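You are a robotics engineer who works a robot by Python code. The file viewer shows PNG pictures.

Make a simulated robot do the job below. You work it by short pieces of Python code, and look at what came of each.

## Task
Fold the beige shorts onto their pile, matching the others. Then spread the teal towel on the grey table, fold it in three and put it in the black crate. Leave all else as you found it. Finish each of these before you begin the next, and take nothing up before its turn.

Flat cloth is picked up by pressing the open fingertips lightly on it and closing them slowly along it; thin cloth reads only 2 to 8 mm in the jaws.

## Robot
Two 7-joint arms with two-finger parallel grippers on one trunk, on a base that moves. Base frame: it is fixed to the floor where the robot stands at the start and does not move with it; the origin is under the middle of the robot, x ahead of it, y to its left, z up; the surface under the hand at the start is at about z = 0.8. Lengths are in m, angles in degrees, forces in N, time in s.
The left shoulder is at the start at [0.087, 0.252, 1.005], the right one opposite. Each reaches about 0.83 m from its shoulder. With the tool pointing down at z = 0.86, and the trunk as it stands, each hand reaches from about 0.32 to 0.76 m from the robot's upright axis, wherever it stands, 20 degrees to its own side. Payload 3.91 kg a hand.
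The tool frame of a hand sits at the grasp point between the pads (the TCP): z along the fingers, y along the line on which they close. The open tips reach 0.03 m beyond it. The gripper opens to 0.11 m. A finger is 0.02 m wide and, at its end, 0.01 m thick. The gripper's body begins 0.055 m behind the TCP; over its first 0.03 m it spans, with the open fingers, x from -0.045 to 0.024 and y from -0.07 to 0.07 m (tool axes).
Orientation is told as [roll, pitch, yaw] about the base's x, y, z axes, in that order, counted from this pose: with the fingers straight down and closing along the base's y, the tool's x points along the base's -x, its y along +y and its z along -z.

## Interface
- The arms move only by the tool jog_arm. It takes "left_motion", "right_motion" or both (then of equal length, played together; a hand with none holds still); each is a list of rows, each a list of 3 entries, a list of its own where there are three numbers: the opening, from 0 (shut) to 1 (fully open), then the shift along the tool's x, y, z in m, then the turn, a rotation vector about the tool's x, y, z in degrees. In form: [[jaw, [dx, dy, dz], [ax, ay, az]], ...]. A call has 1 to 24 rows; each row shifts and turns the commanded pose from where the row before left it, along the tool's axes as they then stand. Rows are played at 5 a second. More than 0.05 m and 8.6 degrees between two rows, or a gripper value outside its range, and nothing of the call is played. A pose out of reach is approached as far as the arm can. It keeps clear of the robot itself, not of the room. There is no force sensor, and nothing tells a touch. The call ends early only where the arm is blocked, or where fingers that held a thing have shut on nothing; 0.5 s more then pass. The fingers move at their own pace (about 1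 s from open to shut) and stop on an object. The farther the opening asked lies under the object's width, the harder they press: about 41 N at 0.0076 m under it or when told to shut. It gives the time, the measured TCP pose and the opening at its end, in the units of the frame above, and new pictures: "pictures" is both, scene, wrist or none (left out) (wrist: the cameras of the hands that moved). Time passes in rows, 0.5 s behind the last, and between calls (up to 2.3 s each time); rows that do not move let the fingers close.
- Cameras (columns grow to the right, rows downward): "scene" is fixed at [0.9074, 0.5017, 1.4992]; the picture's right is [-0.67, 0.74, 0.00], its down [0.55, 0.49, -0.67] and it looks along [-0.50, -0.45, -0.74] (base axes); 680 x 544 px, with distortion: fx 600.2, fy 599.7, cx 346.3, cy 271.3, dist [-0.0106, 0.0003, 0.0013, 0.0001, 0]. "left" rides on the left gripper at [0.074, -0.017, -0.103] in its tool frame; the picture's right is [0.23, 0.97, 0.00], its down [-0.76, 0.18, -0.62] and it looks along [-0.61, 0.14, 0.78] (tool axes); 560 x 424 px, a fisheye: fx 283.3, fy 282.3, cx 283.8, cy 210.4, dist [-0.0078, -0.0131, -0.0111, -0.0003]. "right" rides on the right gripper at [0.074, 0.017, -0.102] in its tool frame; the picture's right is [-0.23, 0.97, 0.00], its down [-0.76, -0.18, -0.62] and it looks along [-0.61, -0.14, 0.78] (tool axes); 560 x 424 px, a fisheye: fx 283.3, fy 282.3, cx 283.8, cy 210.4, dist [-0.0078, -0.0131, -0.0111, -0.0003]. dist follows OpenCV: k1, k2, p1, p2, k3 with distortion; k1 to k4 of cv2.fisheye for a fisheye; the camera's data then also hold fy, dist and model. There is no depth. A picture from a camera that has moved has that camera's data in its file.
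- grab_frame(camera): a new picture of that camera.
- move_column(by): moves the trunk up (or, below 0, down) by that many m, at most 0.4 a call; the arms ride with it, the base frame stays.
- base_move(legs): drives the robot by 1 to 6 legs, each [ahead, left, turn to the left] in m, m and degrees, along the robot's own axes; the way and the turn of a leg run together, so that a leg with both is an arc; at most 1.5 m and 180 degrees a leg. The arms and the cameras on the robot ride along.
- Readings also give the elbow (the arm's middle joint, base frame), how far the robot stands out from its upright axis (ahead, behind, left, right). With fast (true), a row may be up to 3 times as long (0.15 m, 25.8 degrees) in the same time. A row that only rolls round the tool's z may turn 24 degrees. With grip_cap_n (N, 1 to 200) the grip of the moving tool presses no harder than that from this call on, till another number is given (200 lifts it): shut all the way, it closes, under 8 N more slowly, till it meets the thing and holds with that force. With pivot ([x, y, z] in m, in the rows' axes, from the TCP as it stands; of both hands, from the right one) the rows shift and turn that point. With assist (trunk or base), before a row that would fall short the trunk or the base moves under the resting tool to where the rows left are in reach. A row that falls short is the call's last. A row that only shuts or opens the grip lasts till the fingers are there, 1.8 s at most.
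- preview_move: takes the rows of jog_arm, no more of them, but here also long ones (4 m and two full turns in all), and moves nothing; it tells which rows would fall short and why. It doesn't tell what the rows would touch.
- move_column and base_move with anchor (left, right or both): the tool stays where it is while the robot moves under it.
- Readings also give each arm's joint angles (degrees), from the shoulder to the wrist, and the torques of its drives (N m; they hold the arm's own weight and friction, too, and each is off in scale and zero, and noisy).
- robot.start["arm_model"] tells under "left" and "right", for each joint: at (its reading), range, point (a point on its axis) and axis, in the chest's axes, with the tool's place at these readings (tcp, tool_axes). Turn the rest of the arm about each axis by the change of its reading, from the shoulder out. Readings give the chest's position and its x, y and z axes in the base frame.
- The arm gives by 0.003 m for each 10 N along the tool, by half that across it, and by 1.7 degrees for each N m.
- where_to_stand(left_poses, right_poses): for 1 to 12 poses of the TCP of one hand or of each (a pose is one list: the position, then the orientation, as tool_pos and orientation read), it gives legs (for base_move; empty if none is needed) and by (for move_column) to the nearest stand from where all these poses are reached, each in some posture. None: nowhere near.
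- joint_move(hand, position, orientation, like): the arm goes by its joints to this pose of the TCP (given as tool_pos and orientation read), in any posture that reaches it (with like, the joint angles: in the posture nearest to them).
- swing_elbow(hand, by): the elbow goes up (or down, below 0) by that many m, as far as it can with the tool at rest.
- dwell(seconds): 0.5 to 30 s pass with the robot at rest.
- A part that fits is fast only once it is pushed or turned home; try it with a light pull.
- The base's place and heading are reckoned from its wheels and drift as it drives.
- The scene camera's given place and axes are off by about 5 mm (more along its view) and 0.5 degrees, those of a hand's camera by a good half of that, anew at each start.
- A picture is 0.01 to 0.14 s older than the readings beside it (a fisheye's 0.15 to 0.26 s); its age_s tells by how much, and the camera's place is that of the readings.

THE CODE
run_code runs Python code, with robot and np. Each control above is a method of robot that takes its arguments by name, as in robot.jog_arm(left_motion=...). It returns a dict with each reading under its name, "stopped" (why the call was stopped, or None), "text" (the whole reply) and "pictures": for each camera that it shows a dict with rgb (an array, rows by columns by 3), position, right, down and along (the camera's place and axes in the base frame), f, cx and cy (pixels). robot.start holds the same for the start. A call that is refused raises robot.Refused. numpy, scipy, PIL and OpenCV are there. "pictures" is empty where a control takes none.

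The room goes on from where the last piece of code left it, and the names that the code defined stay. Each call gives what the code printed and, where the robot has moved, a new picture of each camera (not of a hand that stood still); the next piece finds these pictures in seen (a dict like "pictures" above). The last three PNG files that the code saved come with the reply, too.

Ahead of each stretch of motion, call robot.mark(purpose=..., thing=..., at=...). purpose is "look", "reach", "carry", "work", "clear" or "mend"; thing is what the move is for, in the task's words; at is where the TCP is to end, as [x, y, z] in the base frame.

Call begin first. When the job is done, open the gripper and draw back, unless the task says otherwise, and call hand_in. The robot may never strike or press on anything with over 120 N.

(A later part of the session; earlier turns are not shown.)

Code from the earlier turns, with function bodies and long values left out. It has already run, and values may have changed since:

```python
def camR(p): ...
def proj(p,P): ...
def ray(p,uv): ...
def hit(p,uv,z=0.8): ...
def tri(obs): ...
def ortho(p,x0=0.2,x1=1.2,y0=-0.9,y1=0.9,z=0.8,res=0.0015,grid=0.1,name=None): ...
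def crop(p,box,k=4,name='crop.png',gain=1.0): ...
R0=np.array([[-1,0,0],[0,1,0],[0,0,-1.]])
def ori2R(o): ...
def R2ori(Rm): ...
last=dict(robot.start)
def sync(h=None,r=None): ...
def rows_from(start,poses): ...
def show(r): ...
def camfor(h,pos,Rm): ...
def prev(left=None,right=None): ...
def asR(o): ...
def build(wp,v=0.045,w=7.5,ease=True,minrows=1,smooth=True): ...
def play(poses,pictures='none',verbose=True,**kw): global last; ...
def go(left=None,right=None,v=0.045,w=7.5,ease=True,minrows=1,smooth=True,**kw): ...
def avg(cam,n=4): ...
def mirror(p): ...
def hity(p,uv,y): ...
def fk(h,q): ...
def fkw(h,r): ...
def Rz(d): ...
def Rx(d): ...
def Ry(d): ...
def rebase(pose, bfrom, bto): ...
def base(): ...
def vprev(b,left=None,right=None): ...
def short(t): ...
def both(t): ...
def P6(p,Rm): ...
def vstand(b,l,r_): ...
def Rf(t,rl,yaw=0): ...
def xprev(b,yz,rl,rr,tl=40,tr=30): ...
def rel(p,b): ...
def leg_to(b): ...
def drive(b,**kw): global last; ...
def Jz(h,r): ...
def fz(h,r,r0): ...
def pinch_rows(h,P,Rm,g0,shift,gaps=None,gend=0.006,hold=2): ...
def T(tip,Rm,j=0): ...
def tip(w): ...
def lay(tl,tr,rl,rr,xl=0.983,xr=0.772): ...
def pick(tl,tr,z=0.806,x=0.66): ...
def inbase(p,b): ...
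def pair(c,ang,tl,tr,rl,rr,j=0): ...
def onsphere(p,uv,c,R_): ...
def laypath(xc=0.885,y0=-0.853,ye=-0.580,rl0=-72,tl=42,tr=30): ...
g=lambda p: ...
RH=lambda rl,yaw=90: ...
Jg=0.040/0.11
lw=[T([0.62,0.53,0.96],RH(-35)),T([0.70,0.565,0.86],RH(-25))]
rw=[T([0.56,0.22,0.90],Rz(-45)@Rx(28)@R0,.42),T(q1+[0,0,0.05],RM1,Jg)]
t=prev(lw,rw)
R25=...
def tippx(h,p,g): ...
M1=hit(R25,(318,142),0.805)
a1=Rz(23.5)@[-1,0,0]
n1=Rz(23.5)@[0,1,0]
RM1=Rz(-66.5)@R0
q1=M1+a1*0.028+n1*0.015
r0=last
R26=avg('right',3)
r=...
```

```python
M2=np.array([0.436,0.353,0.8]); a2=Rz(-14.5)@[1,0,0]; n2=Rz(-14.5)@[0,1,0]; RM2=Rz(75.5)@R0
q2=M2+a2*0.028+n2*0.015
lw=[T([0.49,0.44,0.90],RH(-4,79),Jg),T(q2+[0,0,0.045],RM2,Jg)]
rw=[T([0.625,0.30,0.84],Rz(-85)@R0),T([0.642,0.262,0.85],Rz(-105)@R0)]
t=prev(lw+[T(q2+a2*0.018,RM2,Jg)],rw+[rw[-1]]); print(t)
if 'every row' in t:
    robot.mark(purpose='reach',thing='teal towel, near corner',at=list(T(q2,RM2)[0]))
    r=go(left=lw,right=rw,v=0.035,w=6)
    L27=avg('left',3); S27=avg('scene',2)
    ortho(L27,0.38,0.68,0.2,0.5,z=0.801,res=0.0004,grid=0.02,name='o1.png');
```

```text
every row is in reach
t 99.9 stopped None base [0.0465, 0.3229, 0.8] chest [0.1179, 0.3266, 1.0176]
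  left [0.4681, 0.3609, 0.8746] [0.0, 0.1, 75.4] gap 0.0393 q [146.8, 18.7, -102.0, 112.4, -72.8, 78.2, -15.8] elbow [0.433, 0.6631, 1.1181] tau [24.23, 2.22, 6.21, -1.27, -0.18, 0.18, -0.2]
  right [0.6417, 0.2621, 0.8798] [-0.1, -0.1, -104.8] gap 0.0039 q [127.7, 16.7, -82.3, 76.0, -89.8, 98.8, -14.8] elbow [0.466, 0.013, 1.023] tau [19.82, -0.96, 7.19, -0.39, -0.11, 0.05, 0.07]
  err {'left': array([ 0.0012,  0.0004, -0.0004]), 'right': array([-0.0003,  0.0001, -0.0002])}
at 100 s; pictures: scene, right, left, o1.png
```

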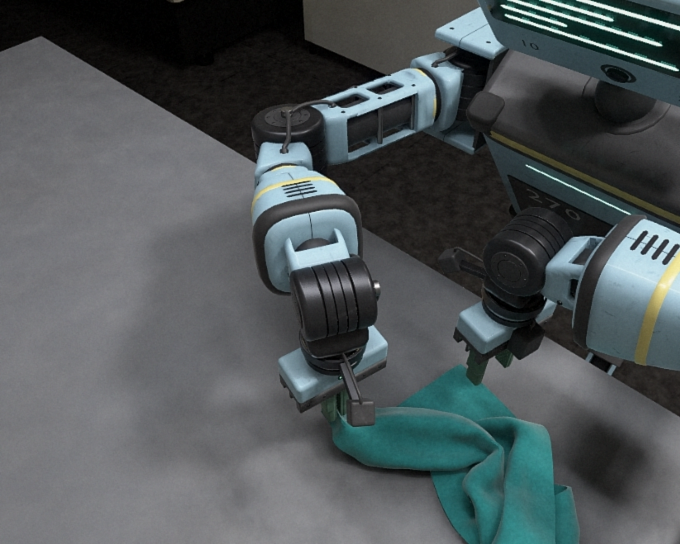

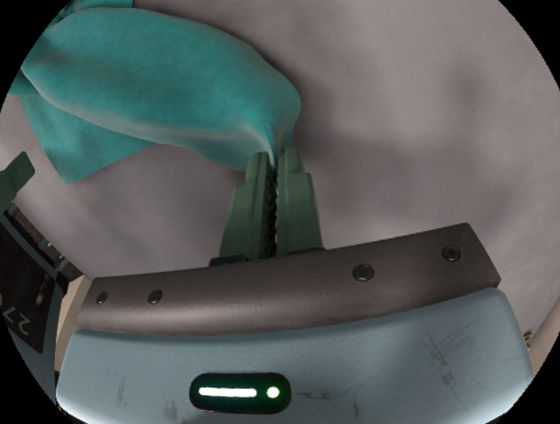

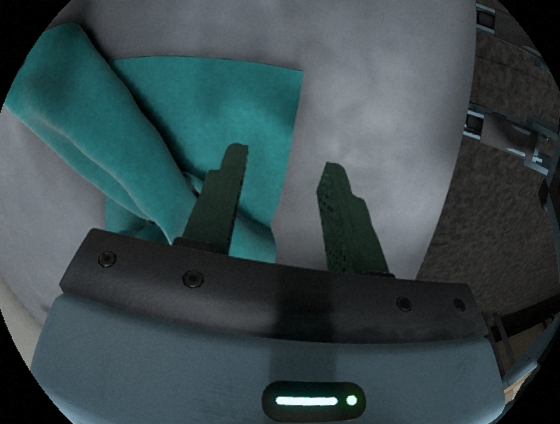

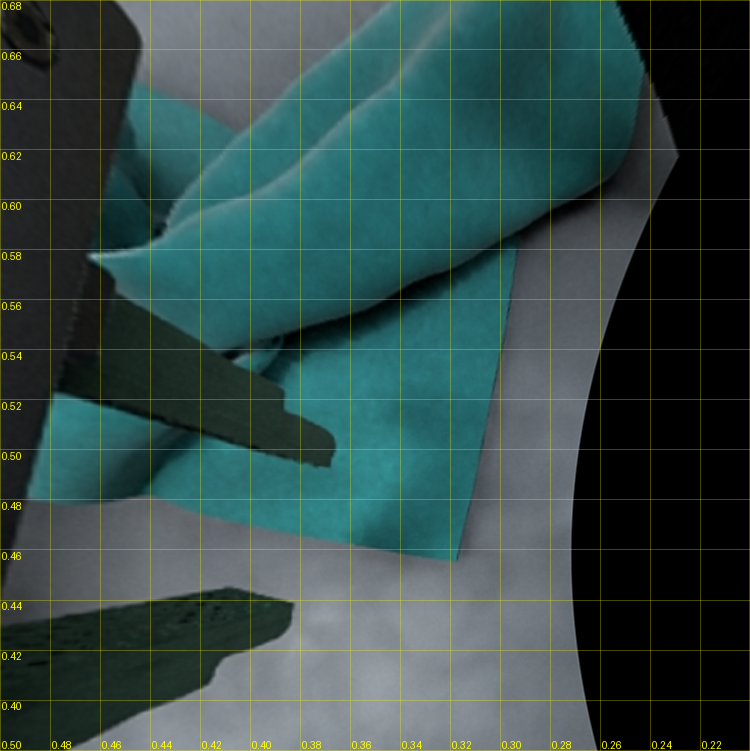

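```python
M2=hit(L27,(304,71),0.801); print(M2); M2[2]=0.8
a2=Rz(-11)@[1,0,0]; n2=Rz(-11)@[0,1,0]; RM2=Rz(79)@R0
q2=M2+a2*0.028+n2*0.015; q2[2]=0.7965
RR=Rz(-20)@Ry(22)@Rz(-90)@R0
rp=T([0.642,0.262,0.855],RR)
lw=[T(q2+[0,0,0.02],RM2,Jg),T(q2,RM2,Jg)]; rw=[T([0.642,0.262,0.853],Rz(-18)@Ry(16)@Rz(-90)@R0),rp]
t=prev(lw+[T(q2+a2*0.018,RM2,Jg)],rw+[rw[-1]]); print(t)
if 'every row' in t:
    r0=last
    r=go(left=lw,right=rw,v=0.015,w=5)
    print('F',fz('left',r,r0))
```

```text
[0.45489518 0.31787437 0.801     ]
every row is in reach
t 102.2 stopped None base [0.0465, 0.3229, 0.8] chest [0.1175, 0.3267, 1.0177]
  left [0.4862, 0.3279, 0.8292] [-0.1, -0.2, 78.8] gap 0.0393 q [142.5, 11.8, -105.9, 105.4, -76.6, 74.3, -12.8] elbow [0.449, 0.6241, 1.096] tau [20.92, 0.86, 4.7, -0.55, -0.23, 0.02, -0.11]
  right [0.6526, 0.2576, 0.883] [-22.1, 0.0, -109.9] gap 0.0039 q [126.5, 9.4, -80.3, 50.0, -75.3, 108.2, -24.2] elbow [0.4721, 0.055, 1.018] tau [21.7, -0.45, 5.75, 0.46, 0.36, 0.24, -0.05]
  err {'left': array([0.001 , 0.0006, 0.0027]), 'right': array([ 0.    , -0.0006,  0.0002])}
F 7.706992633993704
at 102 s; pictures: scene, right, left
```

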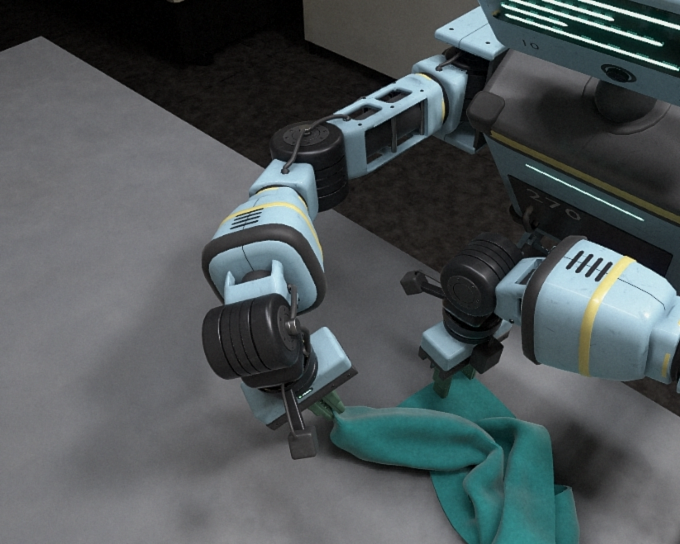

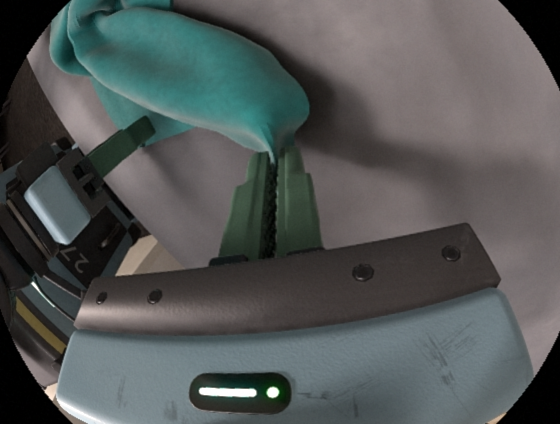

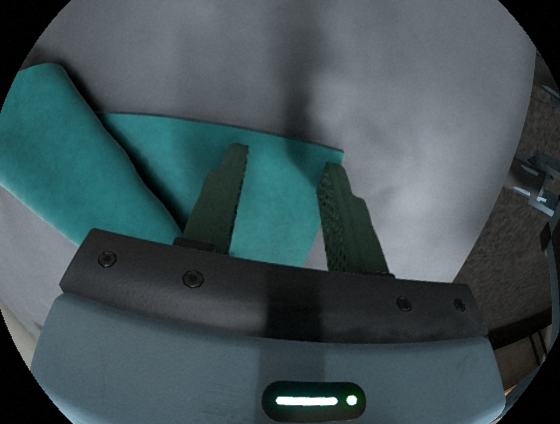

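```python
robot.mark(purpose='work',thing='teal towel, pinch the near corner',at=list(T(q2+a2*0.017,RM2)[0]))
r=play(dict(left=pinch_rows('left',T(q2,RM2)[0],RM2,0.040,a2,gaps=[0.036,0.032,0.028,0.023,0.018,0.013],gend=0.005)))
def Rl(psi,phi,gam,pit=0): return Ry(pit)@Rz(gam)@Rx(-psi)@Rz(phi)@R0
def Rr(psi,phi,gam,pit=0): return Ry(pit)@Rz(-gam)@Rx(psi)@Rz(-phi-180)@R0
def two(x,y,z,w,psi,phl,phr,gam,pit=0,j=0): return T([x,y+w/2,z],Rl(psi,phl,gam,pit),j),T([x,y-w/2,z],Rr(psi,phr,gam,pit),j)
bx,by,_=base()
w1=(T([0.53,0.36,0.90],Rl(15,70,0)),T([0.635,0.235,0.91],Rz(-45)@Ry(20)@Rz(-90)@R0))
w2=two(0.58,by,1.05,0.19,45,65,0,10)
for phr in (30,60):
  for gam in (45,65):
    seq=[w1,w2,two(0.60,by,1.34,0.2,82,80,phr,30),two(bx+0.80,by,1.32,0.2,82,80,phr,gam),two(bx+0.55,by,1.06,0.2,55,45,phr/2,30),two(bx+0.36,by,0.87,0.2,15,10,5,0,5),two(bx+0.29,by,0.803,0.2,0,0,0,0,15)]
    print(phr,gam,both(prev([s[0] for s in seq],[s[1] for s in seq])))
```

```text
t 104.6 stopped None base [0.0465, 0.3229, 0.8] chest [0.1171, 0.3267, 1.0177]
  left [0.5023, 0.3238, 0.8291] [0.0, 0.1, 78.9] gap 0.0048 q [141.7, 11.1, -105.7, 101.5, -76.3, 75.0, -15.6] elbow [0.4498, 0.6199, 1.0912] tau [21.68, 0.77, 4.7, -0.92, -0.4, 0.03, -0.22]
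  right [0.6525, 0.2576, 0.8831] [-22.0, 0.0, -109.9] gap 0.0039 q [126.5, 9.4, -80.3, 50.0, -75.3, 108.2, -24.2] elbow [0.4721, 0.055, 1.018] tau [21.46, -1.03, 5.73, 0.57, 0.35, 0.22, 0.07]
  err {'left': array([-0.0001, -0.0001,  0.0026])}
30 45 left r4 the arm is stretched 0.025/2.0 | right r4 the arm is stretched 0.015/1.0
30 65 ok
60 45 left r4 the arm is stretched 0.025/2.0 | right r4 the arm is stretched 0.015/1.0
60 65 ok
at 105 s; pictures: scene, left
```

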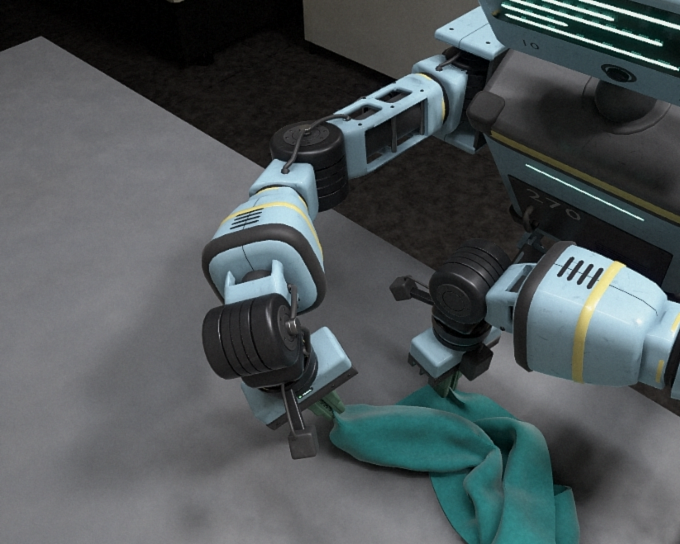

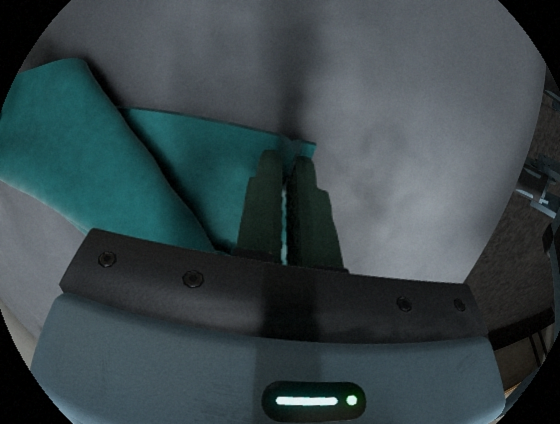

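```python
robot.mark(purpose='work',thing='teal towel, hang it open from its short edge',at=[0.58,0.39,1.35])
w2=two(0.58,0.31,1.06,0.185,45,70,0,10); w3=two(0.59,0.30,1.35,0.185,82,80,55,35)
seq=[w1,w2,w3]
t=prev([s[0] for s in seq],[s[1] for s in seq]); print(t)
if 'every row' in t:
    r=go(left=[s[0] for s in seq],right=[s[1] for s in seq],v=0.04,w=8)
```

```text
every row is in reach
t 109.4 stopped None base [0.0465, 0.3229, 0.8] chest [0.1176, 0.3264, 1.0176]
  left [0.5735, 0.4179, 1.3538] [-50.4, 77.4, 74.1] gap 0.0047 q [156.0, 37.2, -63.1, 87.9, -75.9, 52.2, 2.8] elbow [0.3621, 0.763, 1.1611] tau [21.57, -2.59, 5.03, -1.24, -0.41, -0.67, -0.15]
  right [0.5728, 0.1833, 1.3541] [-76.1, -54.3, 133.8] gap 0.0039 q [157.5, 45.6, -64.7, 88.8, -68.5, 54.0, 151.5] elbow [0.349, -0.1411, 1.1511] tau [13.03, -3.91, 5.5, -2.29, -0.2, -1.17, 0.06]
  err {'left': array([ 0.0005,  0.0011, -0.0004]), 'right': array([-0.0002,  0.0001, -0.0001])}
at 109 s; pictures: scene, right, left
```

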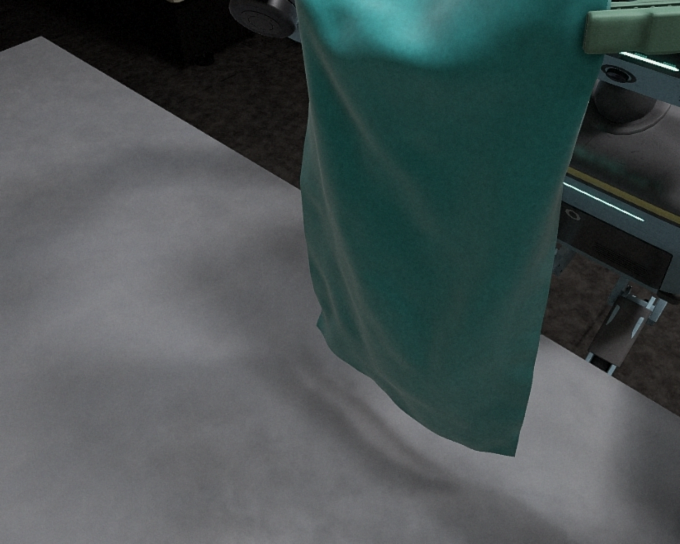

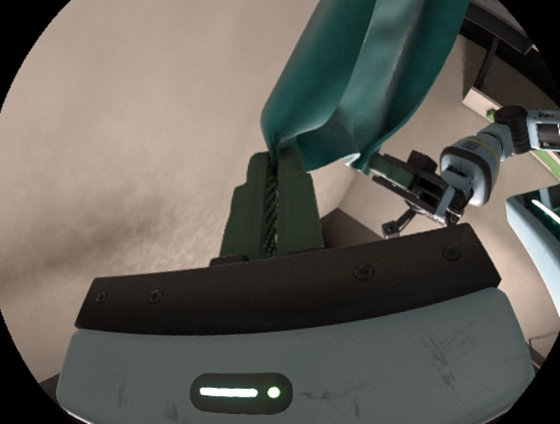

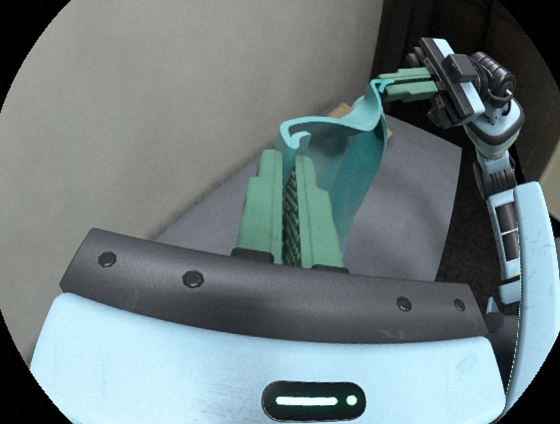

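```python
S28=avg('scene',3); L28=avg('left',3); R28=avg('right',3)
def hitx(p,uv,x):
    r=ray(p,uv); t=(x-p['position'][0])/r[0]; return p['position']+t*r
for x in (0.57,0.59,0.61):
    a=hitx(S28,(515,456),x); b=hitx(S28,(317,323),x); print(x,a.round(3),b.round(3),np.linalg.norm(a-b).round(3))
pts=[(285,150),(281,128),(290,122),(310,119),(330,120),(350,126),(362,129),(372,125),(380,112),(376,92),(374,84),(383,82)]
X=np.array([hit(L28,p,1.345) for p in pts]); print(X.round(3)[:,:2].tolist(), np.linalg.norm(np.diff(X,axis=0),axis=1).sum())
crop(L28,(250,50,450,200),5,'c1.png',gain=1.2); crop(R28,(240,0,480,200),4,'c2.png',gain=1.8)
```

```text
0.57 [0.57  0.445 0.883] [0.57  0.147 0.86 ] 0.299
0.59 [0.59  0.448 0.92 ] [0.59  0.168 0.898] 0.281
0.61 [0.61  0.452 0.956] [0.61  0.189 0.936] 0.264
[[0.604, 0.375], [0.622, 0.354], [0.622, 0.343], [0.614, 0.329], [0.602, 0.319], [0.587, 0.316], [0.578, 0.313], [0.574, 0.301], [0.578, 0.271], [0.598, 0.226], [0.608, 0.203], [0.604, 0.184]] 0.23169490696406284
at 113 s; pictures: c1.png, c2.png
```

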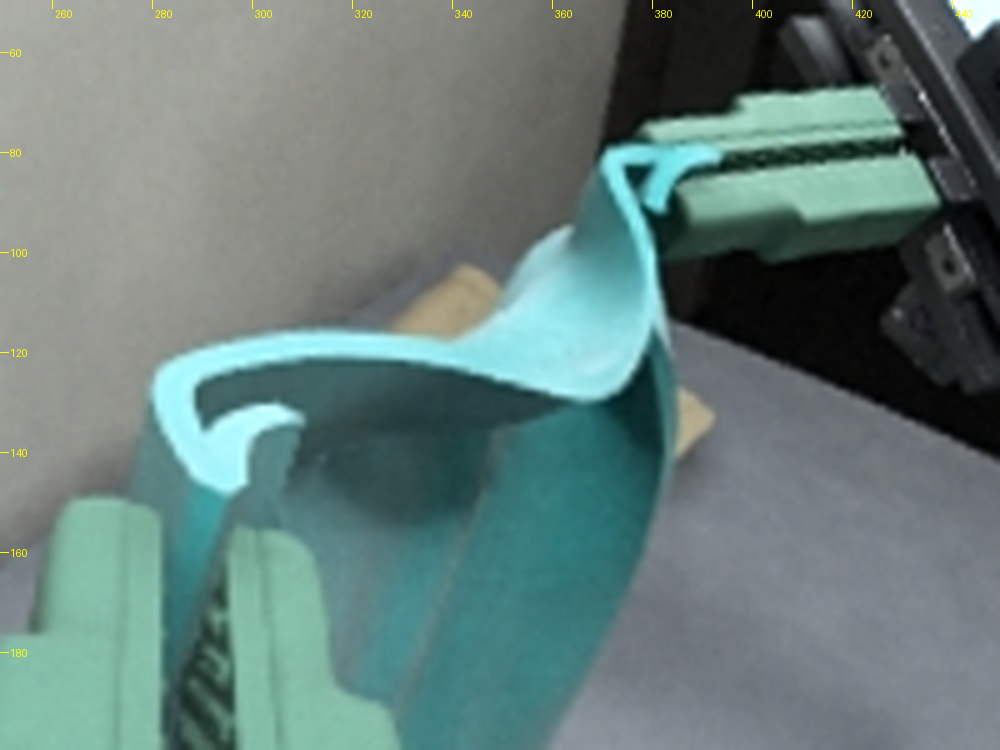

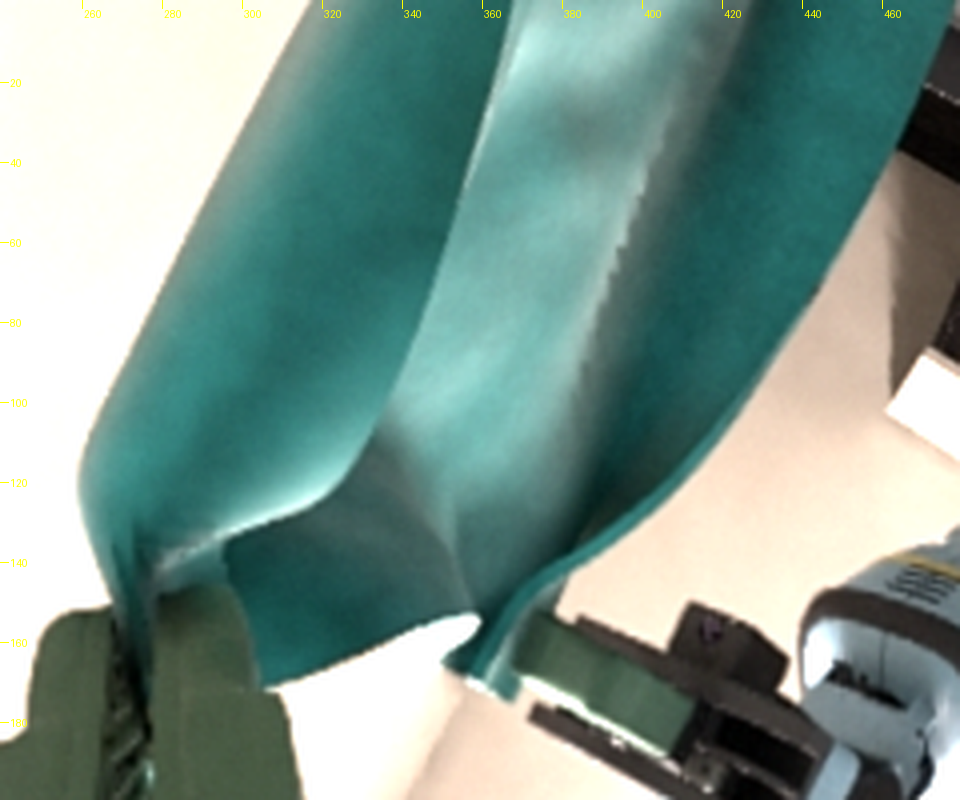

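```python
robot.mark(purpose='carry',thing='teal towel, spread it on the grey table',at=[0.41,0.21,0.83])
r=drive([0.13,0.11,0])
bx,by,_=base()
def spread(w=0.204,xt=0.785,xe=0.275):
    return [two(bx+xt-0.06,by,1.335,0.197,82,78,55,42),two(bx+xt,by,1.298,w,80,72,50,48),two(bx+xt-0.12,by,1.175,w,62,52,36,28),two(bx+xt-0.26,by,1.035,w,40,30,20,8),two(bx+xe+0.10,by,0.895,w,14,10,6,0,6),two(bx+xe,by,0.812,w,0,0,0,0,14)]
for xt,xe in ((0.785,0.275),(0.795,0.28),(0.775,0.27)):
    seq=spread(xt=xt,xe=xe); print(xt,xe,both(prev([s[0] for s in seq],[s[1] for s in seq])))
```

```text
leg [ 0.082 -0.213 -0.8  ] took 6.199999999999989
t 115.6 stopped None base [0.132, 0.1112, 0.5] chest [0.2014, 0.1126, 1.0177]
  left [0.658, 0.1998, 1.3539] [-50.6, 77.3, 73.3] gap 0.0047 q [156.0, 37.2, -63.2, 87.9, -75.9, 52.1, 2.8] elbow [0.4499, 0.5459, 1.1611] tau [21.76, -1.58, 4.96, -0.91, -0.29, -0.5, -0.12]
  right [0.6555, -0.0352, 1.3542] [-76.1, -54.2, 133.4] gap 0.0039 q [157.5, 45.6, -64.7, 88.7, -68.4, 54.1, 151.2] elbow [0.428, -0.3569, 1.1511] tau [13.67, -4.59, 5.51, -2.46, -0.19, -1.1, 0.12]
0.785 0.275 ok
0.795 0.28 ok
0.775 0.27 ok
at 116 s; pictures: scene, right, left
```

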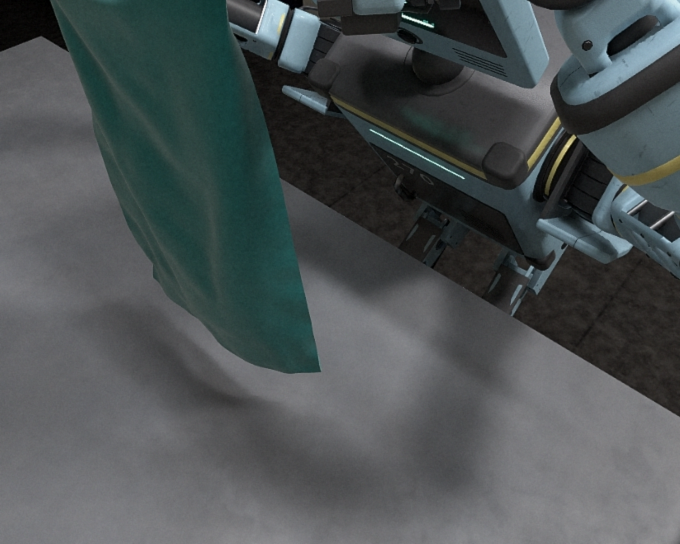

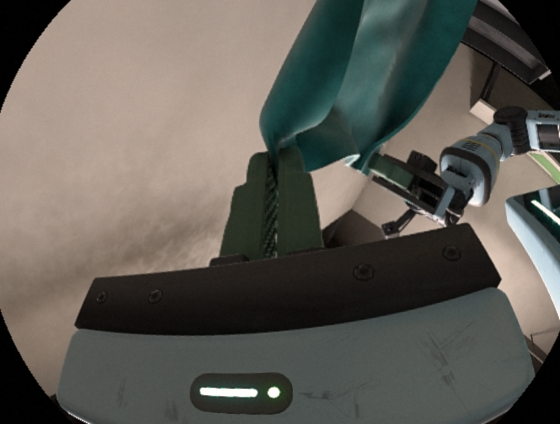

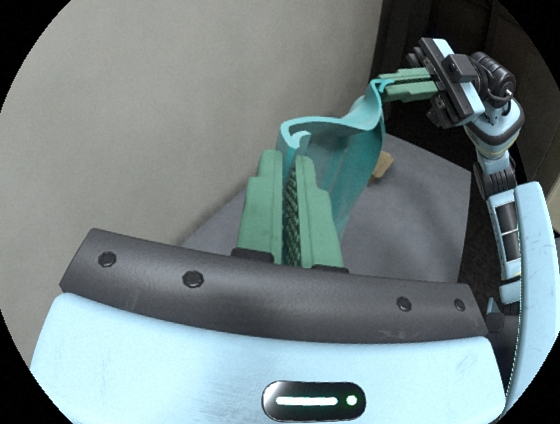

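```python
seq=spread(xt=0.795,xe=0.28)
go(left=[s[0] for s in seq[:2]],right=[s[1] for s in seq[:2]],v=0.035,verbose=False)
r=go(left=[s[0] for s in seq[2:5]],right=[s[1] for s in seq[2:5]],v=0.032,w=7)
S29=avg('scene',2); ortho(S29,0.3,1.05,-0.25,0.5,z=0.803,res=0.001,grid=0.05,name='o1.png');
```

```text
t 125.5 stopped None base [0.1322, 0.1109, 0.5] chest [0.2016, 0.1121, 1.0187]
  left [0.5154, 0.2196, 0.9237] [-13.0, 8.1, 9.8] gap 0.0046 q [127.3, 40.4, -72.5, 125.5, -71.2, 90.4, -82.0] elbow [0.4861, 0.5601, 1.0251] tau [21.64, 0.4, 5.55, -0.8, 0.05, 0.02, -0.15]
  right [0.5153, 0.0025, 0.9236] [-13.6, -7.5, 174.0] gap 0.0038 q [132.3, 42.7, -78.0, 126.2, -69.0, 86.4, 93.0] elbow [0.4828, -0.342, 1.045] tau [13.68, -1.83, 6.75, -1.9, -0.05, -0.13, -0.1]
  err {'left': array([ 0.0004, -0.0009, -0.0002]), 'right': array([ 0.0003,  0.0006, -0.0003])}
at 126 s; pictures: scene, right, left, o1.png
```

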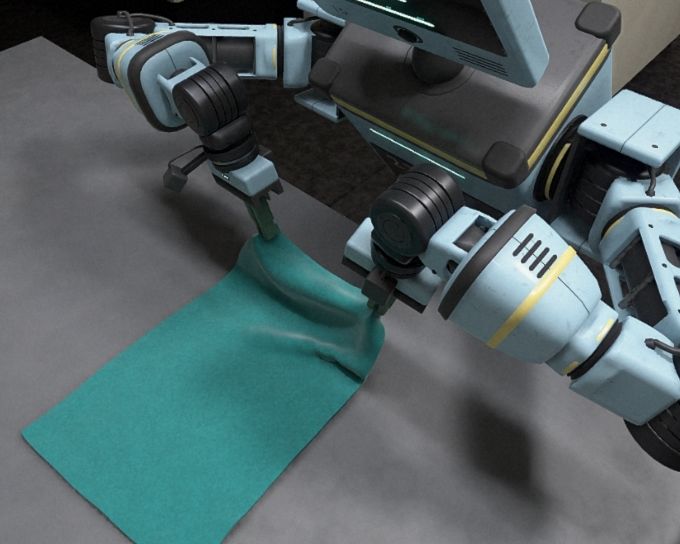

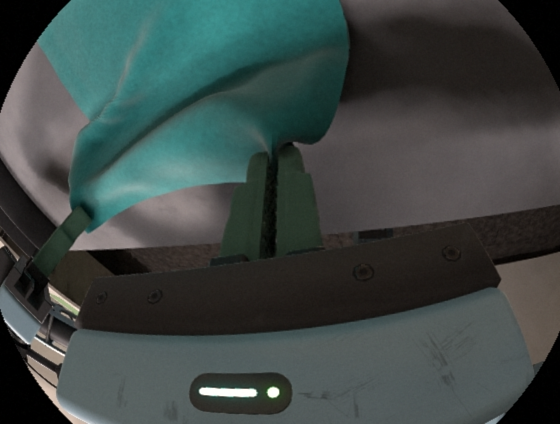

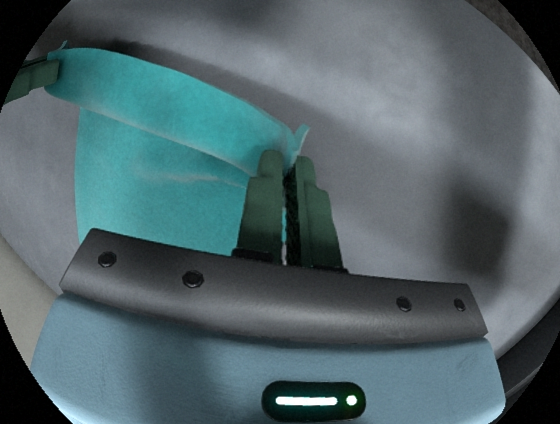

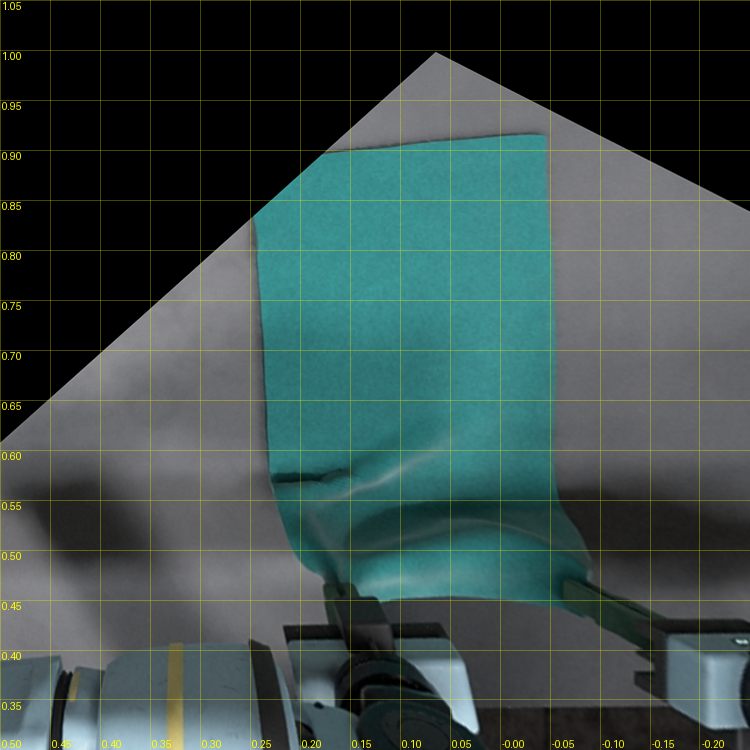

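```python
bx,by,_=base()
xe=bx+0.27; w=0.206; yc2=0.104
e0=two(xe+0.035,yc2,0.83,w,4,3,2,0,12)
eL=T([xe,yc2+w/2,0.806],Rl(0,0,0,15)); eR=T([xe,yc2-w/2,0.813],Rr(0,0,0,15))
t=prev([e0[0],eL],[e0[1],eR]); print(t)
if 'every row' in t:
    r=go(left=[e0[0],eL],right=[e0[1],eR],v=0.022)
    S30=avg('scene',2); ortho(S30,0.3,1.05,-0.25,0.5,z=0.803,res=0.001,grid=0.05,name='o1.png');
```

```text
every row is in reach
t 127.6 stopped None base [0.1322, 0.1109, 0.5] chest [0.2016, 0.1121, 1.0186]
  left [0.4102, 0.2062, 0.8354] [-0.2, 14.8, 0.1] gap 0.0046 q [121.5, 30.3, -83.7, 137.4, -74.9, 90.8, -72.6] elbow [0.517, 0.5092, 0.9901] tau [18.99, -0.17, 4.83, 0.85, 0.11, 0.08, -0.15]
  right [0.4099, 0.0013, 0.8419] [-0.1, -15.0, -180.0] gap 0.0038 q [127.3, 34.8, -87.6, 139.6, -71.8, 87.0, 105.0] elbow [0.5111, -0.3029, 1.0178] tau [12.83, -1.05, 6.02, -0.67, 0.35, 0.0, -0.1]
  err {'left': array([ 0.0002, -0.0008,  0.0004]), 'right': array([-0.0001,  0.0003, -0.0001])}
at 128 s; pictures: scene, right, left, o1.png
```

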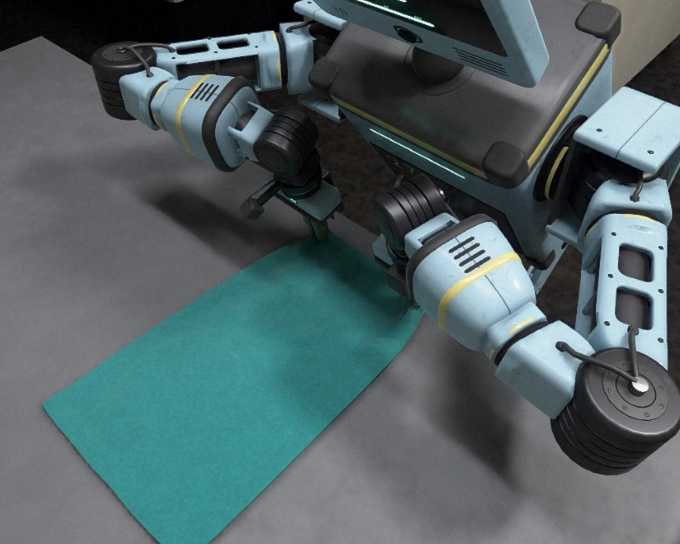

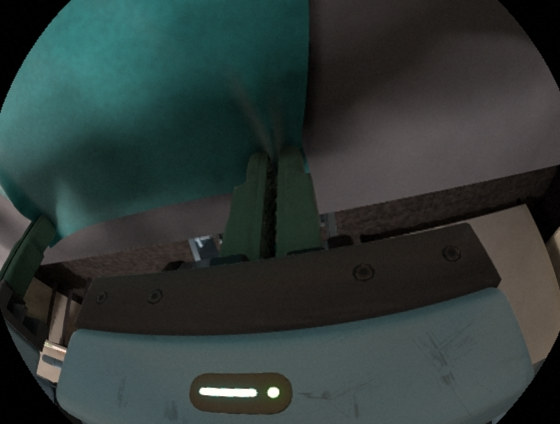

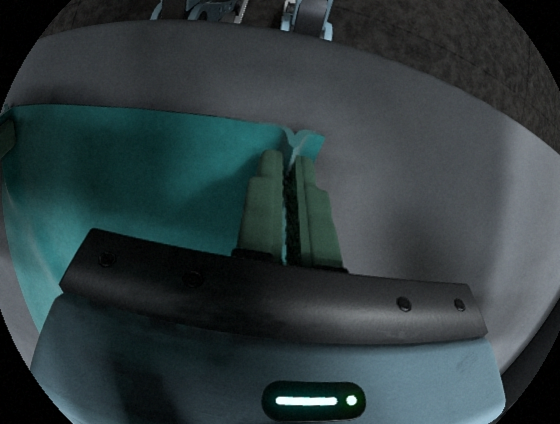

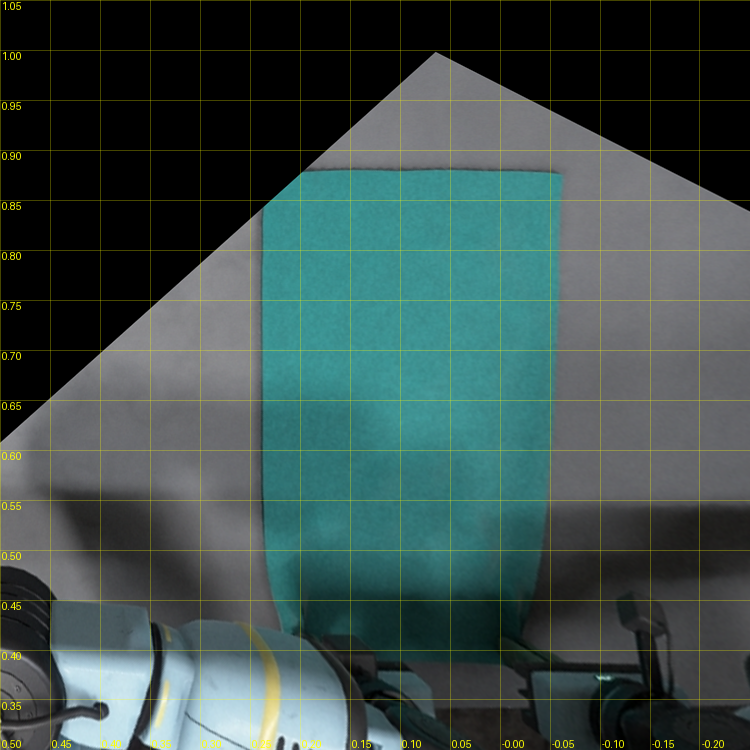

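```python
robot.mark(purpose='clear',thing='teal towel, spread',at=[0.50,0.21,0.93])
def unpinch(tp,Rm,out,gs=(0.014,0.022,0.03,0.038,0.044),g0=0.005):
    return [T(tp,Rm,0)]+[T(np.array(tp)+np.array(out)*(g-g0)/2,Rm,g/0.11) for g in gs]
r=play(dict(left=unpinch([xe,yc2+w/2,0.8008],Rl(0,0,0,15),[0,1,0]),right=unpinch([xe,yc2-w/2,0.8083],Rr(0,0,0,15),[0,-1,0])))
Jg=0.04/0.11
l=[T([xe+0.012,0.226,0.84],Rl(0,0,0,14),.4),T([0.55,0.23,0.93],Rl(0,0,0,0),Jg)]; r_=[T([xe+0.012,-0.018,0.845],Rr(0,0,0,14),.4),T([0.55,-0.025,0.93],Rr(0,0,0,0),Jg)]
t=prev(l,r_); print(t)
r=go(left=l,right=r_,v=0.04)
S31=avg('scene',2); L31=avg('left',3); R31=avg('right',3)
ortho(S31,0.3,1.05,-0.25,0.5,z=0.803,res=0.001,grid=0.05,name='o1.png');
ortho(L31,0.3,1.05,-0.25,0.5,z=0.80,res=0.001,grid=0.05,name='o2.png');
ortho(R31,0.3,1.05,-0.25,0.5,z=0.807,res=0.001,grid=0.05,name='o3.png');
```

```text
t 129.0 stopped None base [0.1322, 0.1108, 0.5] chest [0.2013, 0.1119, 1.0183]
  left [0.4107, 0.2244, 0.8315] [-0.3, 14.8, 0.1] gap 0.0439 q [121.5, 34.4, -84.3, 139.2, -75.2, 90.6, -75.0] elbow [0.506, 0.5301, 0.989] tau [17.78, 1.09, 4.35, 0.7, -0.06, 0.58, -0.18]
  right [0.4098, -0.018, 0.838] [-0.3, -15.1, 180.0] gap 0.0441 q [126.6, 39.2, -87.7, 141.4, -72.3, 87.6, 102.6] elbow [0.4979, -0.325, 1.0131] tau [11.57, -1.23, 5.73, -0.41, 0.18, 0.21, 0.01]
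  err {'left': array([ 0.0007, -0.0021,  0.0017]), 'right': array([-0.0002,  0.0005,  0.0007])}
every row is in reach
t 131.1 stopped None base [0.1322, 0.1109, 0.5] chest [0.2017, 0.1121, 1.0178]
  left [0.5506, 0.229, 0.9597] [-0.2, 0.2, 0.2] gap 0.0413 q [138.9, 33.6, -78.8, 116.5, -71.1, 101.1, -94.3] elbow [0.4989, 0.5259, 1.08] tau [22.43, -0.21, 5.64, -0.74, -0.09, 0.12, -0.07]
  right [0.5499, -0.0249, 0.9601] [-0.2, -0.1, 180.0] gap 0.0411 q [140.1, 38.3, -79.8, 118.9, -70.2, 100.7, 84.0] elbow [0.4899, -0.3208, 1.0819] tau [14.29, -1.23, 6.88, -2.15, -0.06, 0.0, 0.02]
  err {'left': array([ 0.0006, -0.001 , -0.0003]), 'right': array([-0.0001,  0.0001,  0.0001])}
at 131 s; pictures: scene, right, left, o1.png, o2.png, o3.png
```

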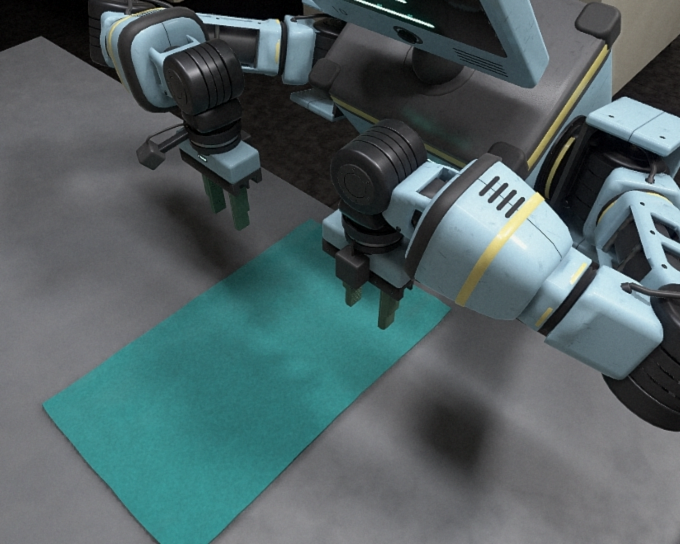

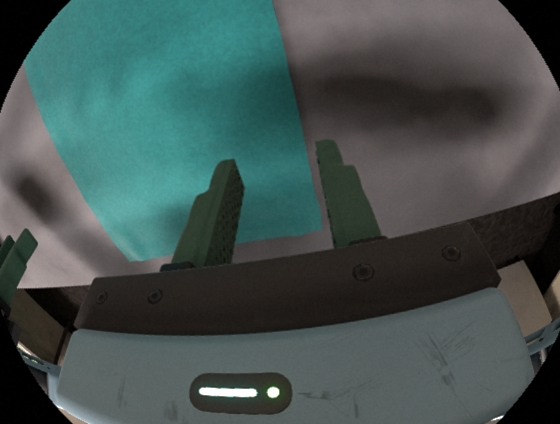

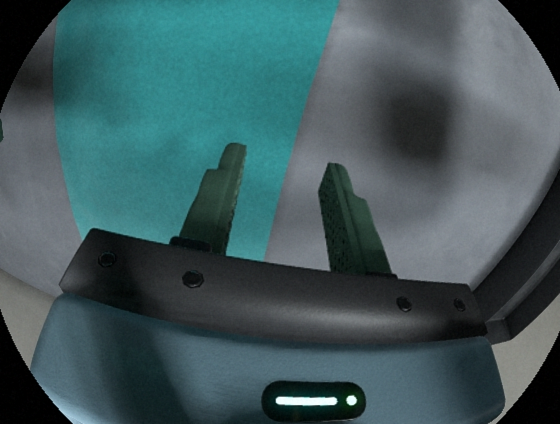

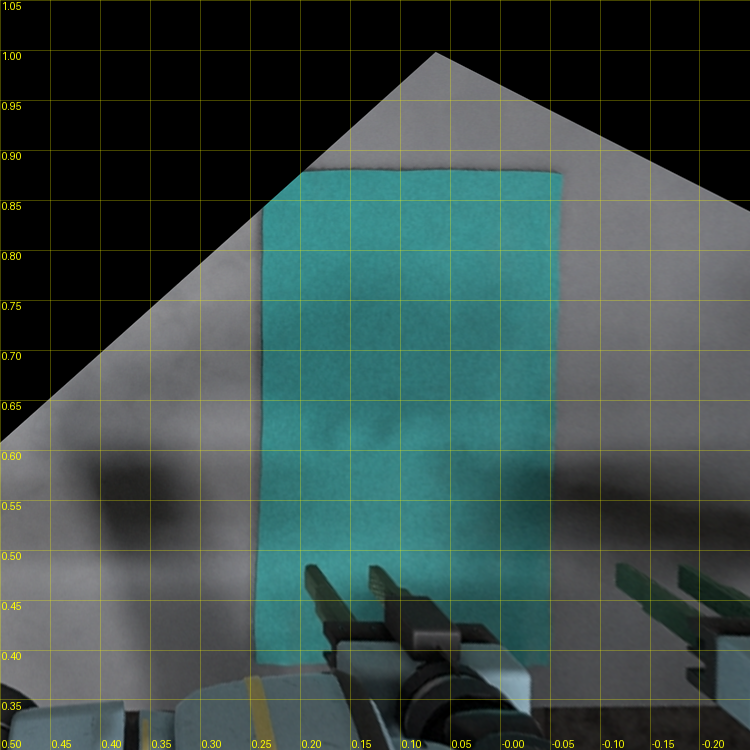

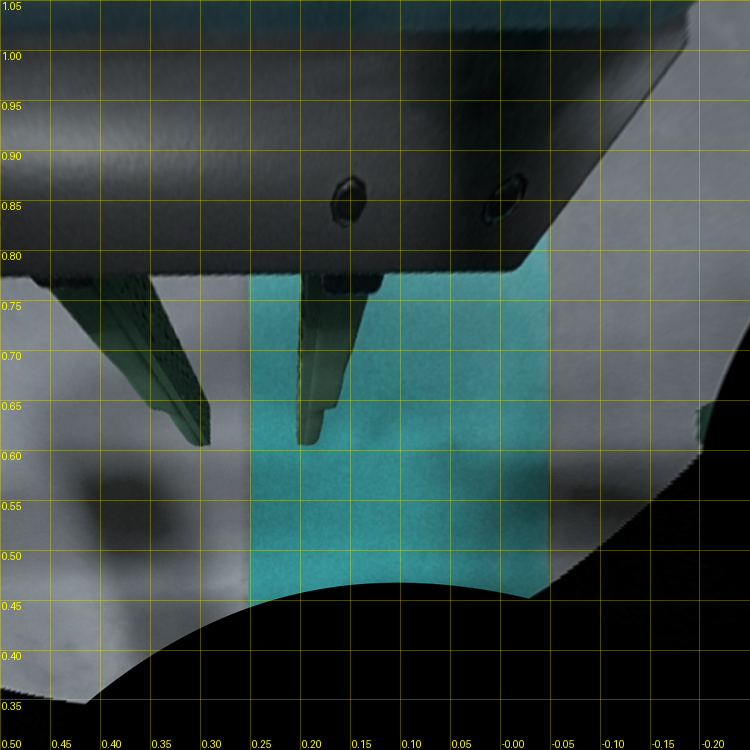

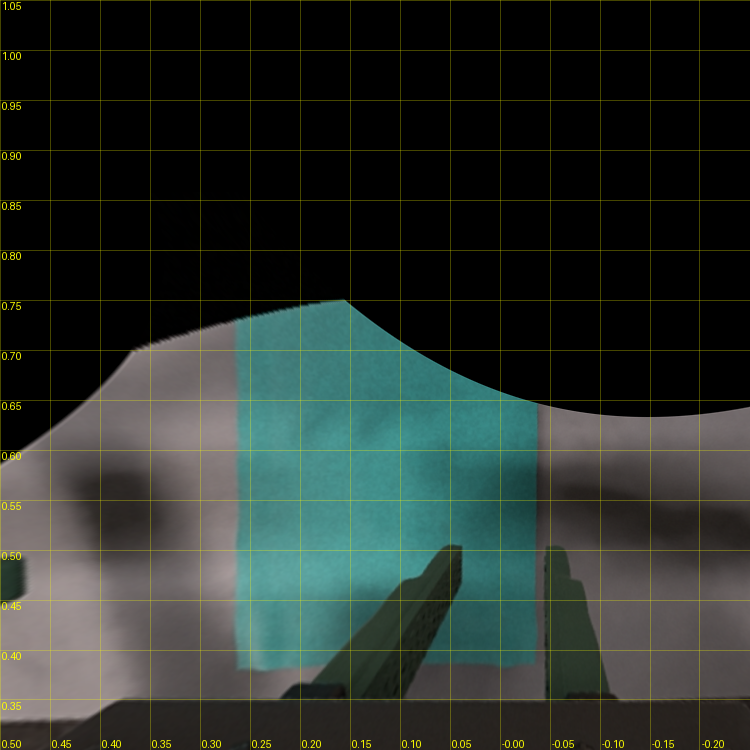

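```python
RFl=Rl(0,0,0,-15); RFr=Rr(0,0,0,-15)
fl=np.array([0.866,0.223,0.80]); fr=np.array([0.864,-0.010,0.807])
def foldpath(xs,zs,ps,yl,yr):
    return [T([x,yl,z],Rl(0,0,0,p)) for x,z,p in zip(xs,zs,ps)],[T([x,yr,z+0.007],Rr(0,0,0,p)) for x,z,p in zip(xs,zs,ps)]
l,r_=foldpath([0.835,0.76,0.68,0.612],[0.853,0.908,0.893,0.828],[-25,-42,-55,-58],0.205,0.008)
t=prev([T(fl+[0,0,.035],RFl,Jg),T(fl,RFl,Jg)]+l,[T(fr+[0,0,.035],RFr,Jg),T(fr,RFr,Jg)]+r_); print(t)
if 'every row' in t:
    robot.mark(purpose='reach',thing='teal towel, far corners',at=list(T(fl,RFl)[0]))
    r=go(left=[T(fl+[-0.06,0,.075],Rl(0,0,0,-12),Jg),T(fl+[0,0,.035],RFl,Jg)],right=[T(fr+[-0.06,0,.075],Rr(0,0,0,-12),Jg),T(fr+[0,0,.035],RFr,Jg)])
    L32=avg('left',3); R32=avg('right',3)
    ortho(L32,0.78,0.98,0.13,0.33,z=0.80,res=0.0004,grid=0.02,name='o2.png');
    ortho(R32,0.78,0.98,-0.12,0.08,z=0.807,res=0.0004,grid=0.02,name='o3.png');
```

```text
every row is in reach
t 133.5 stopped None base [0.1321, 0.1109, 0.5] chest [0.2012, 0.1121, 1.0191]
  left [0.8573, 0.2223, 0.8635] [0.0, -15.2, 0.0] gap 0.0413 q [128.4, 9.0, -88.0, 47.6, -98.9, 81.9, -141.3] elbow [0.5491, 0.3892, 1.0262] tau [33.73, -0.48, 4.75, 0.26, -0.2, 0.13, -0.16]
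  right [0.8557, -0.0107, 0.8709] [0.1, 14.8, -179.9] gap 0.0411 q [128.9, 12.5, -87.7, 50.9, -98.6, 83.1, 39.1] elbow [0.551, -0.1799, 1.0289] tau [21.53, -1.19, 5.72, -0.4, -0.3, -0.23, -0.04]
  err {'left': array([-0.0009, -0.0007, -0.0005]), 'right': array([-0.0005, -0.0007, -0.0001])}
at 133 s; pictures: scene, right, left, o2.png, o3.png
```

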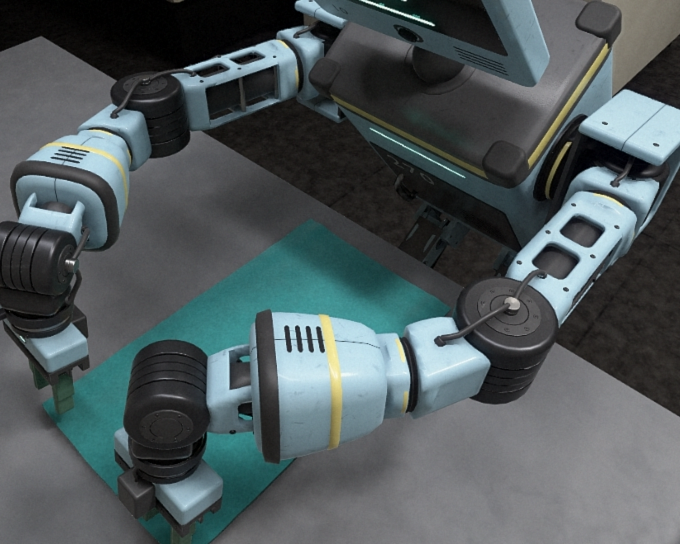

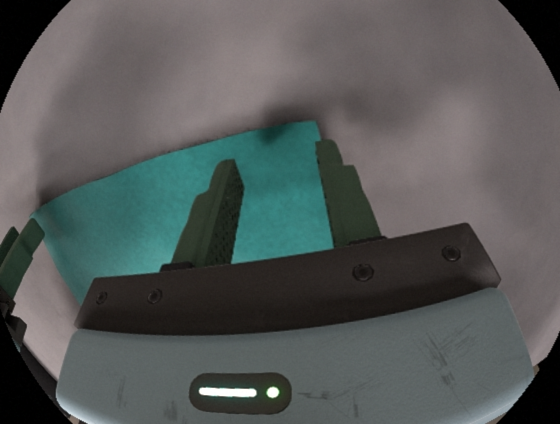

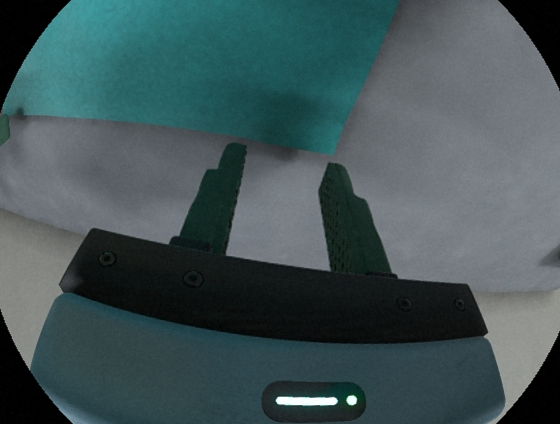

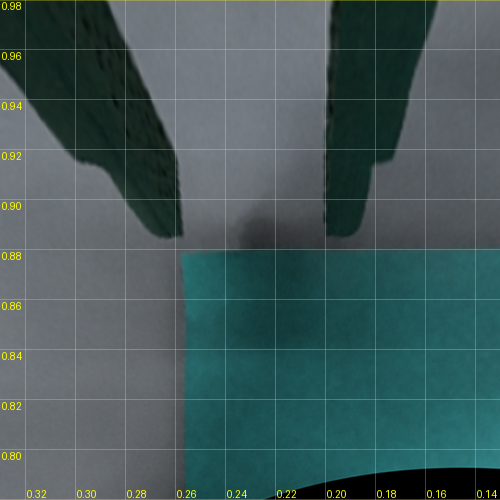

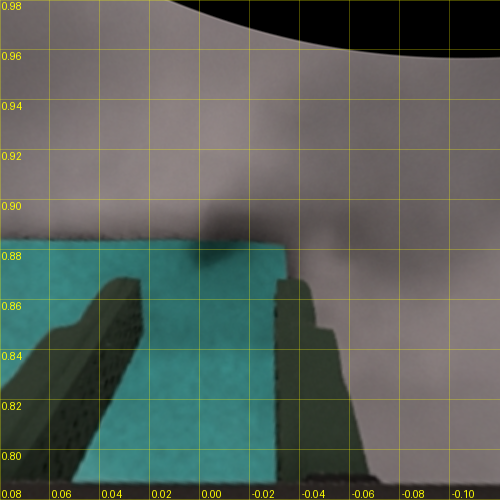

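```python
fl=np.array([0.870,0.2285,0.7975]); fr=np.array([0.874,-0.0065,0.8045])
r0=last
r=go(left=[T(fl+[0,0,0.012],RFl,Jg),T(fl,RFl,Jg)],right=[T(fr+[0,0,0.012],RFr,Jg),T(fr,RFr,Jg)],v=0.014)
print('F',fz('left',r,r0),fz('right',r,r0))
```

```text
t 135.2 stopped None base [0.1322, 0.1109, 0.5] chest [0.2003, 0.1119, 1.0191]
  left [0.8614, 0.2269, 0.8302] [0.0, -15.3, -0.1] gap 0.0406 q [125.4, 8.9, -88.9, 46.4, -100.0, 78.7, -142.1] elbow [0.5491, 0.3879, 1.0089] tau [27.48, 1.16, 3.46, 0.99, -0.23, 0.39, -0.17]
  right [0.8655, -0.0058, 0.8386] [-0.3, 15.0, -180.0] gap 0.0382 q [126.0, 9.9, -88.3, 46.0, -99.5, 79.6, 37.1] elbow [0.553, -0.1648, 1.0119] tau [17.16, -0.85, 3.47, -0.05, -0.03, 0.16, -0.07]
  err {'left': array([-0.0008, -0.0016,  0.0037]), 'right': array([-0.0007,  0.0007,  0.0051])}
F 8.90516101522839 7.173622156227662
at 135 s; pictures: scene, right, left
```

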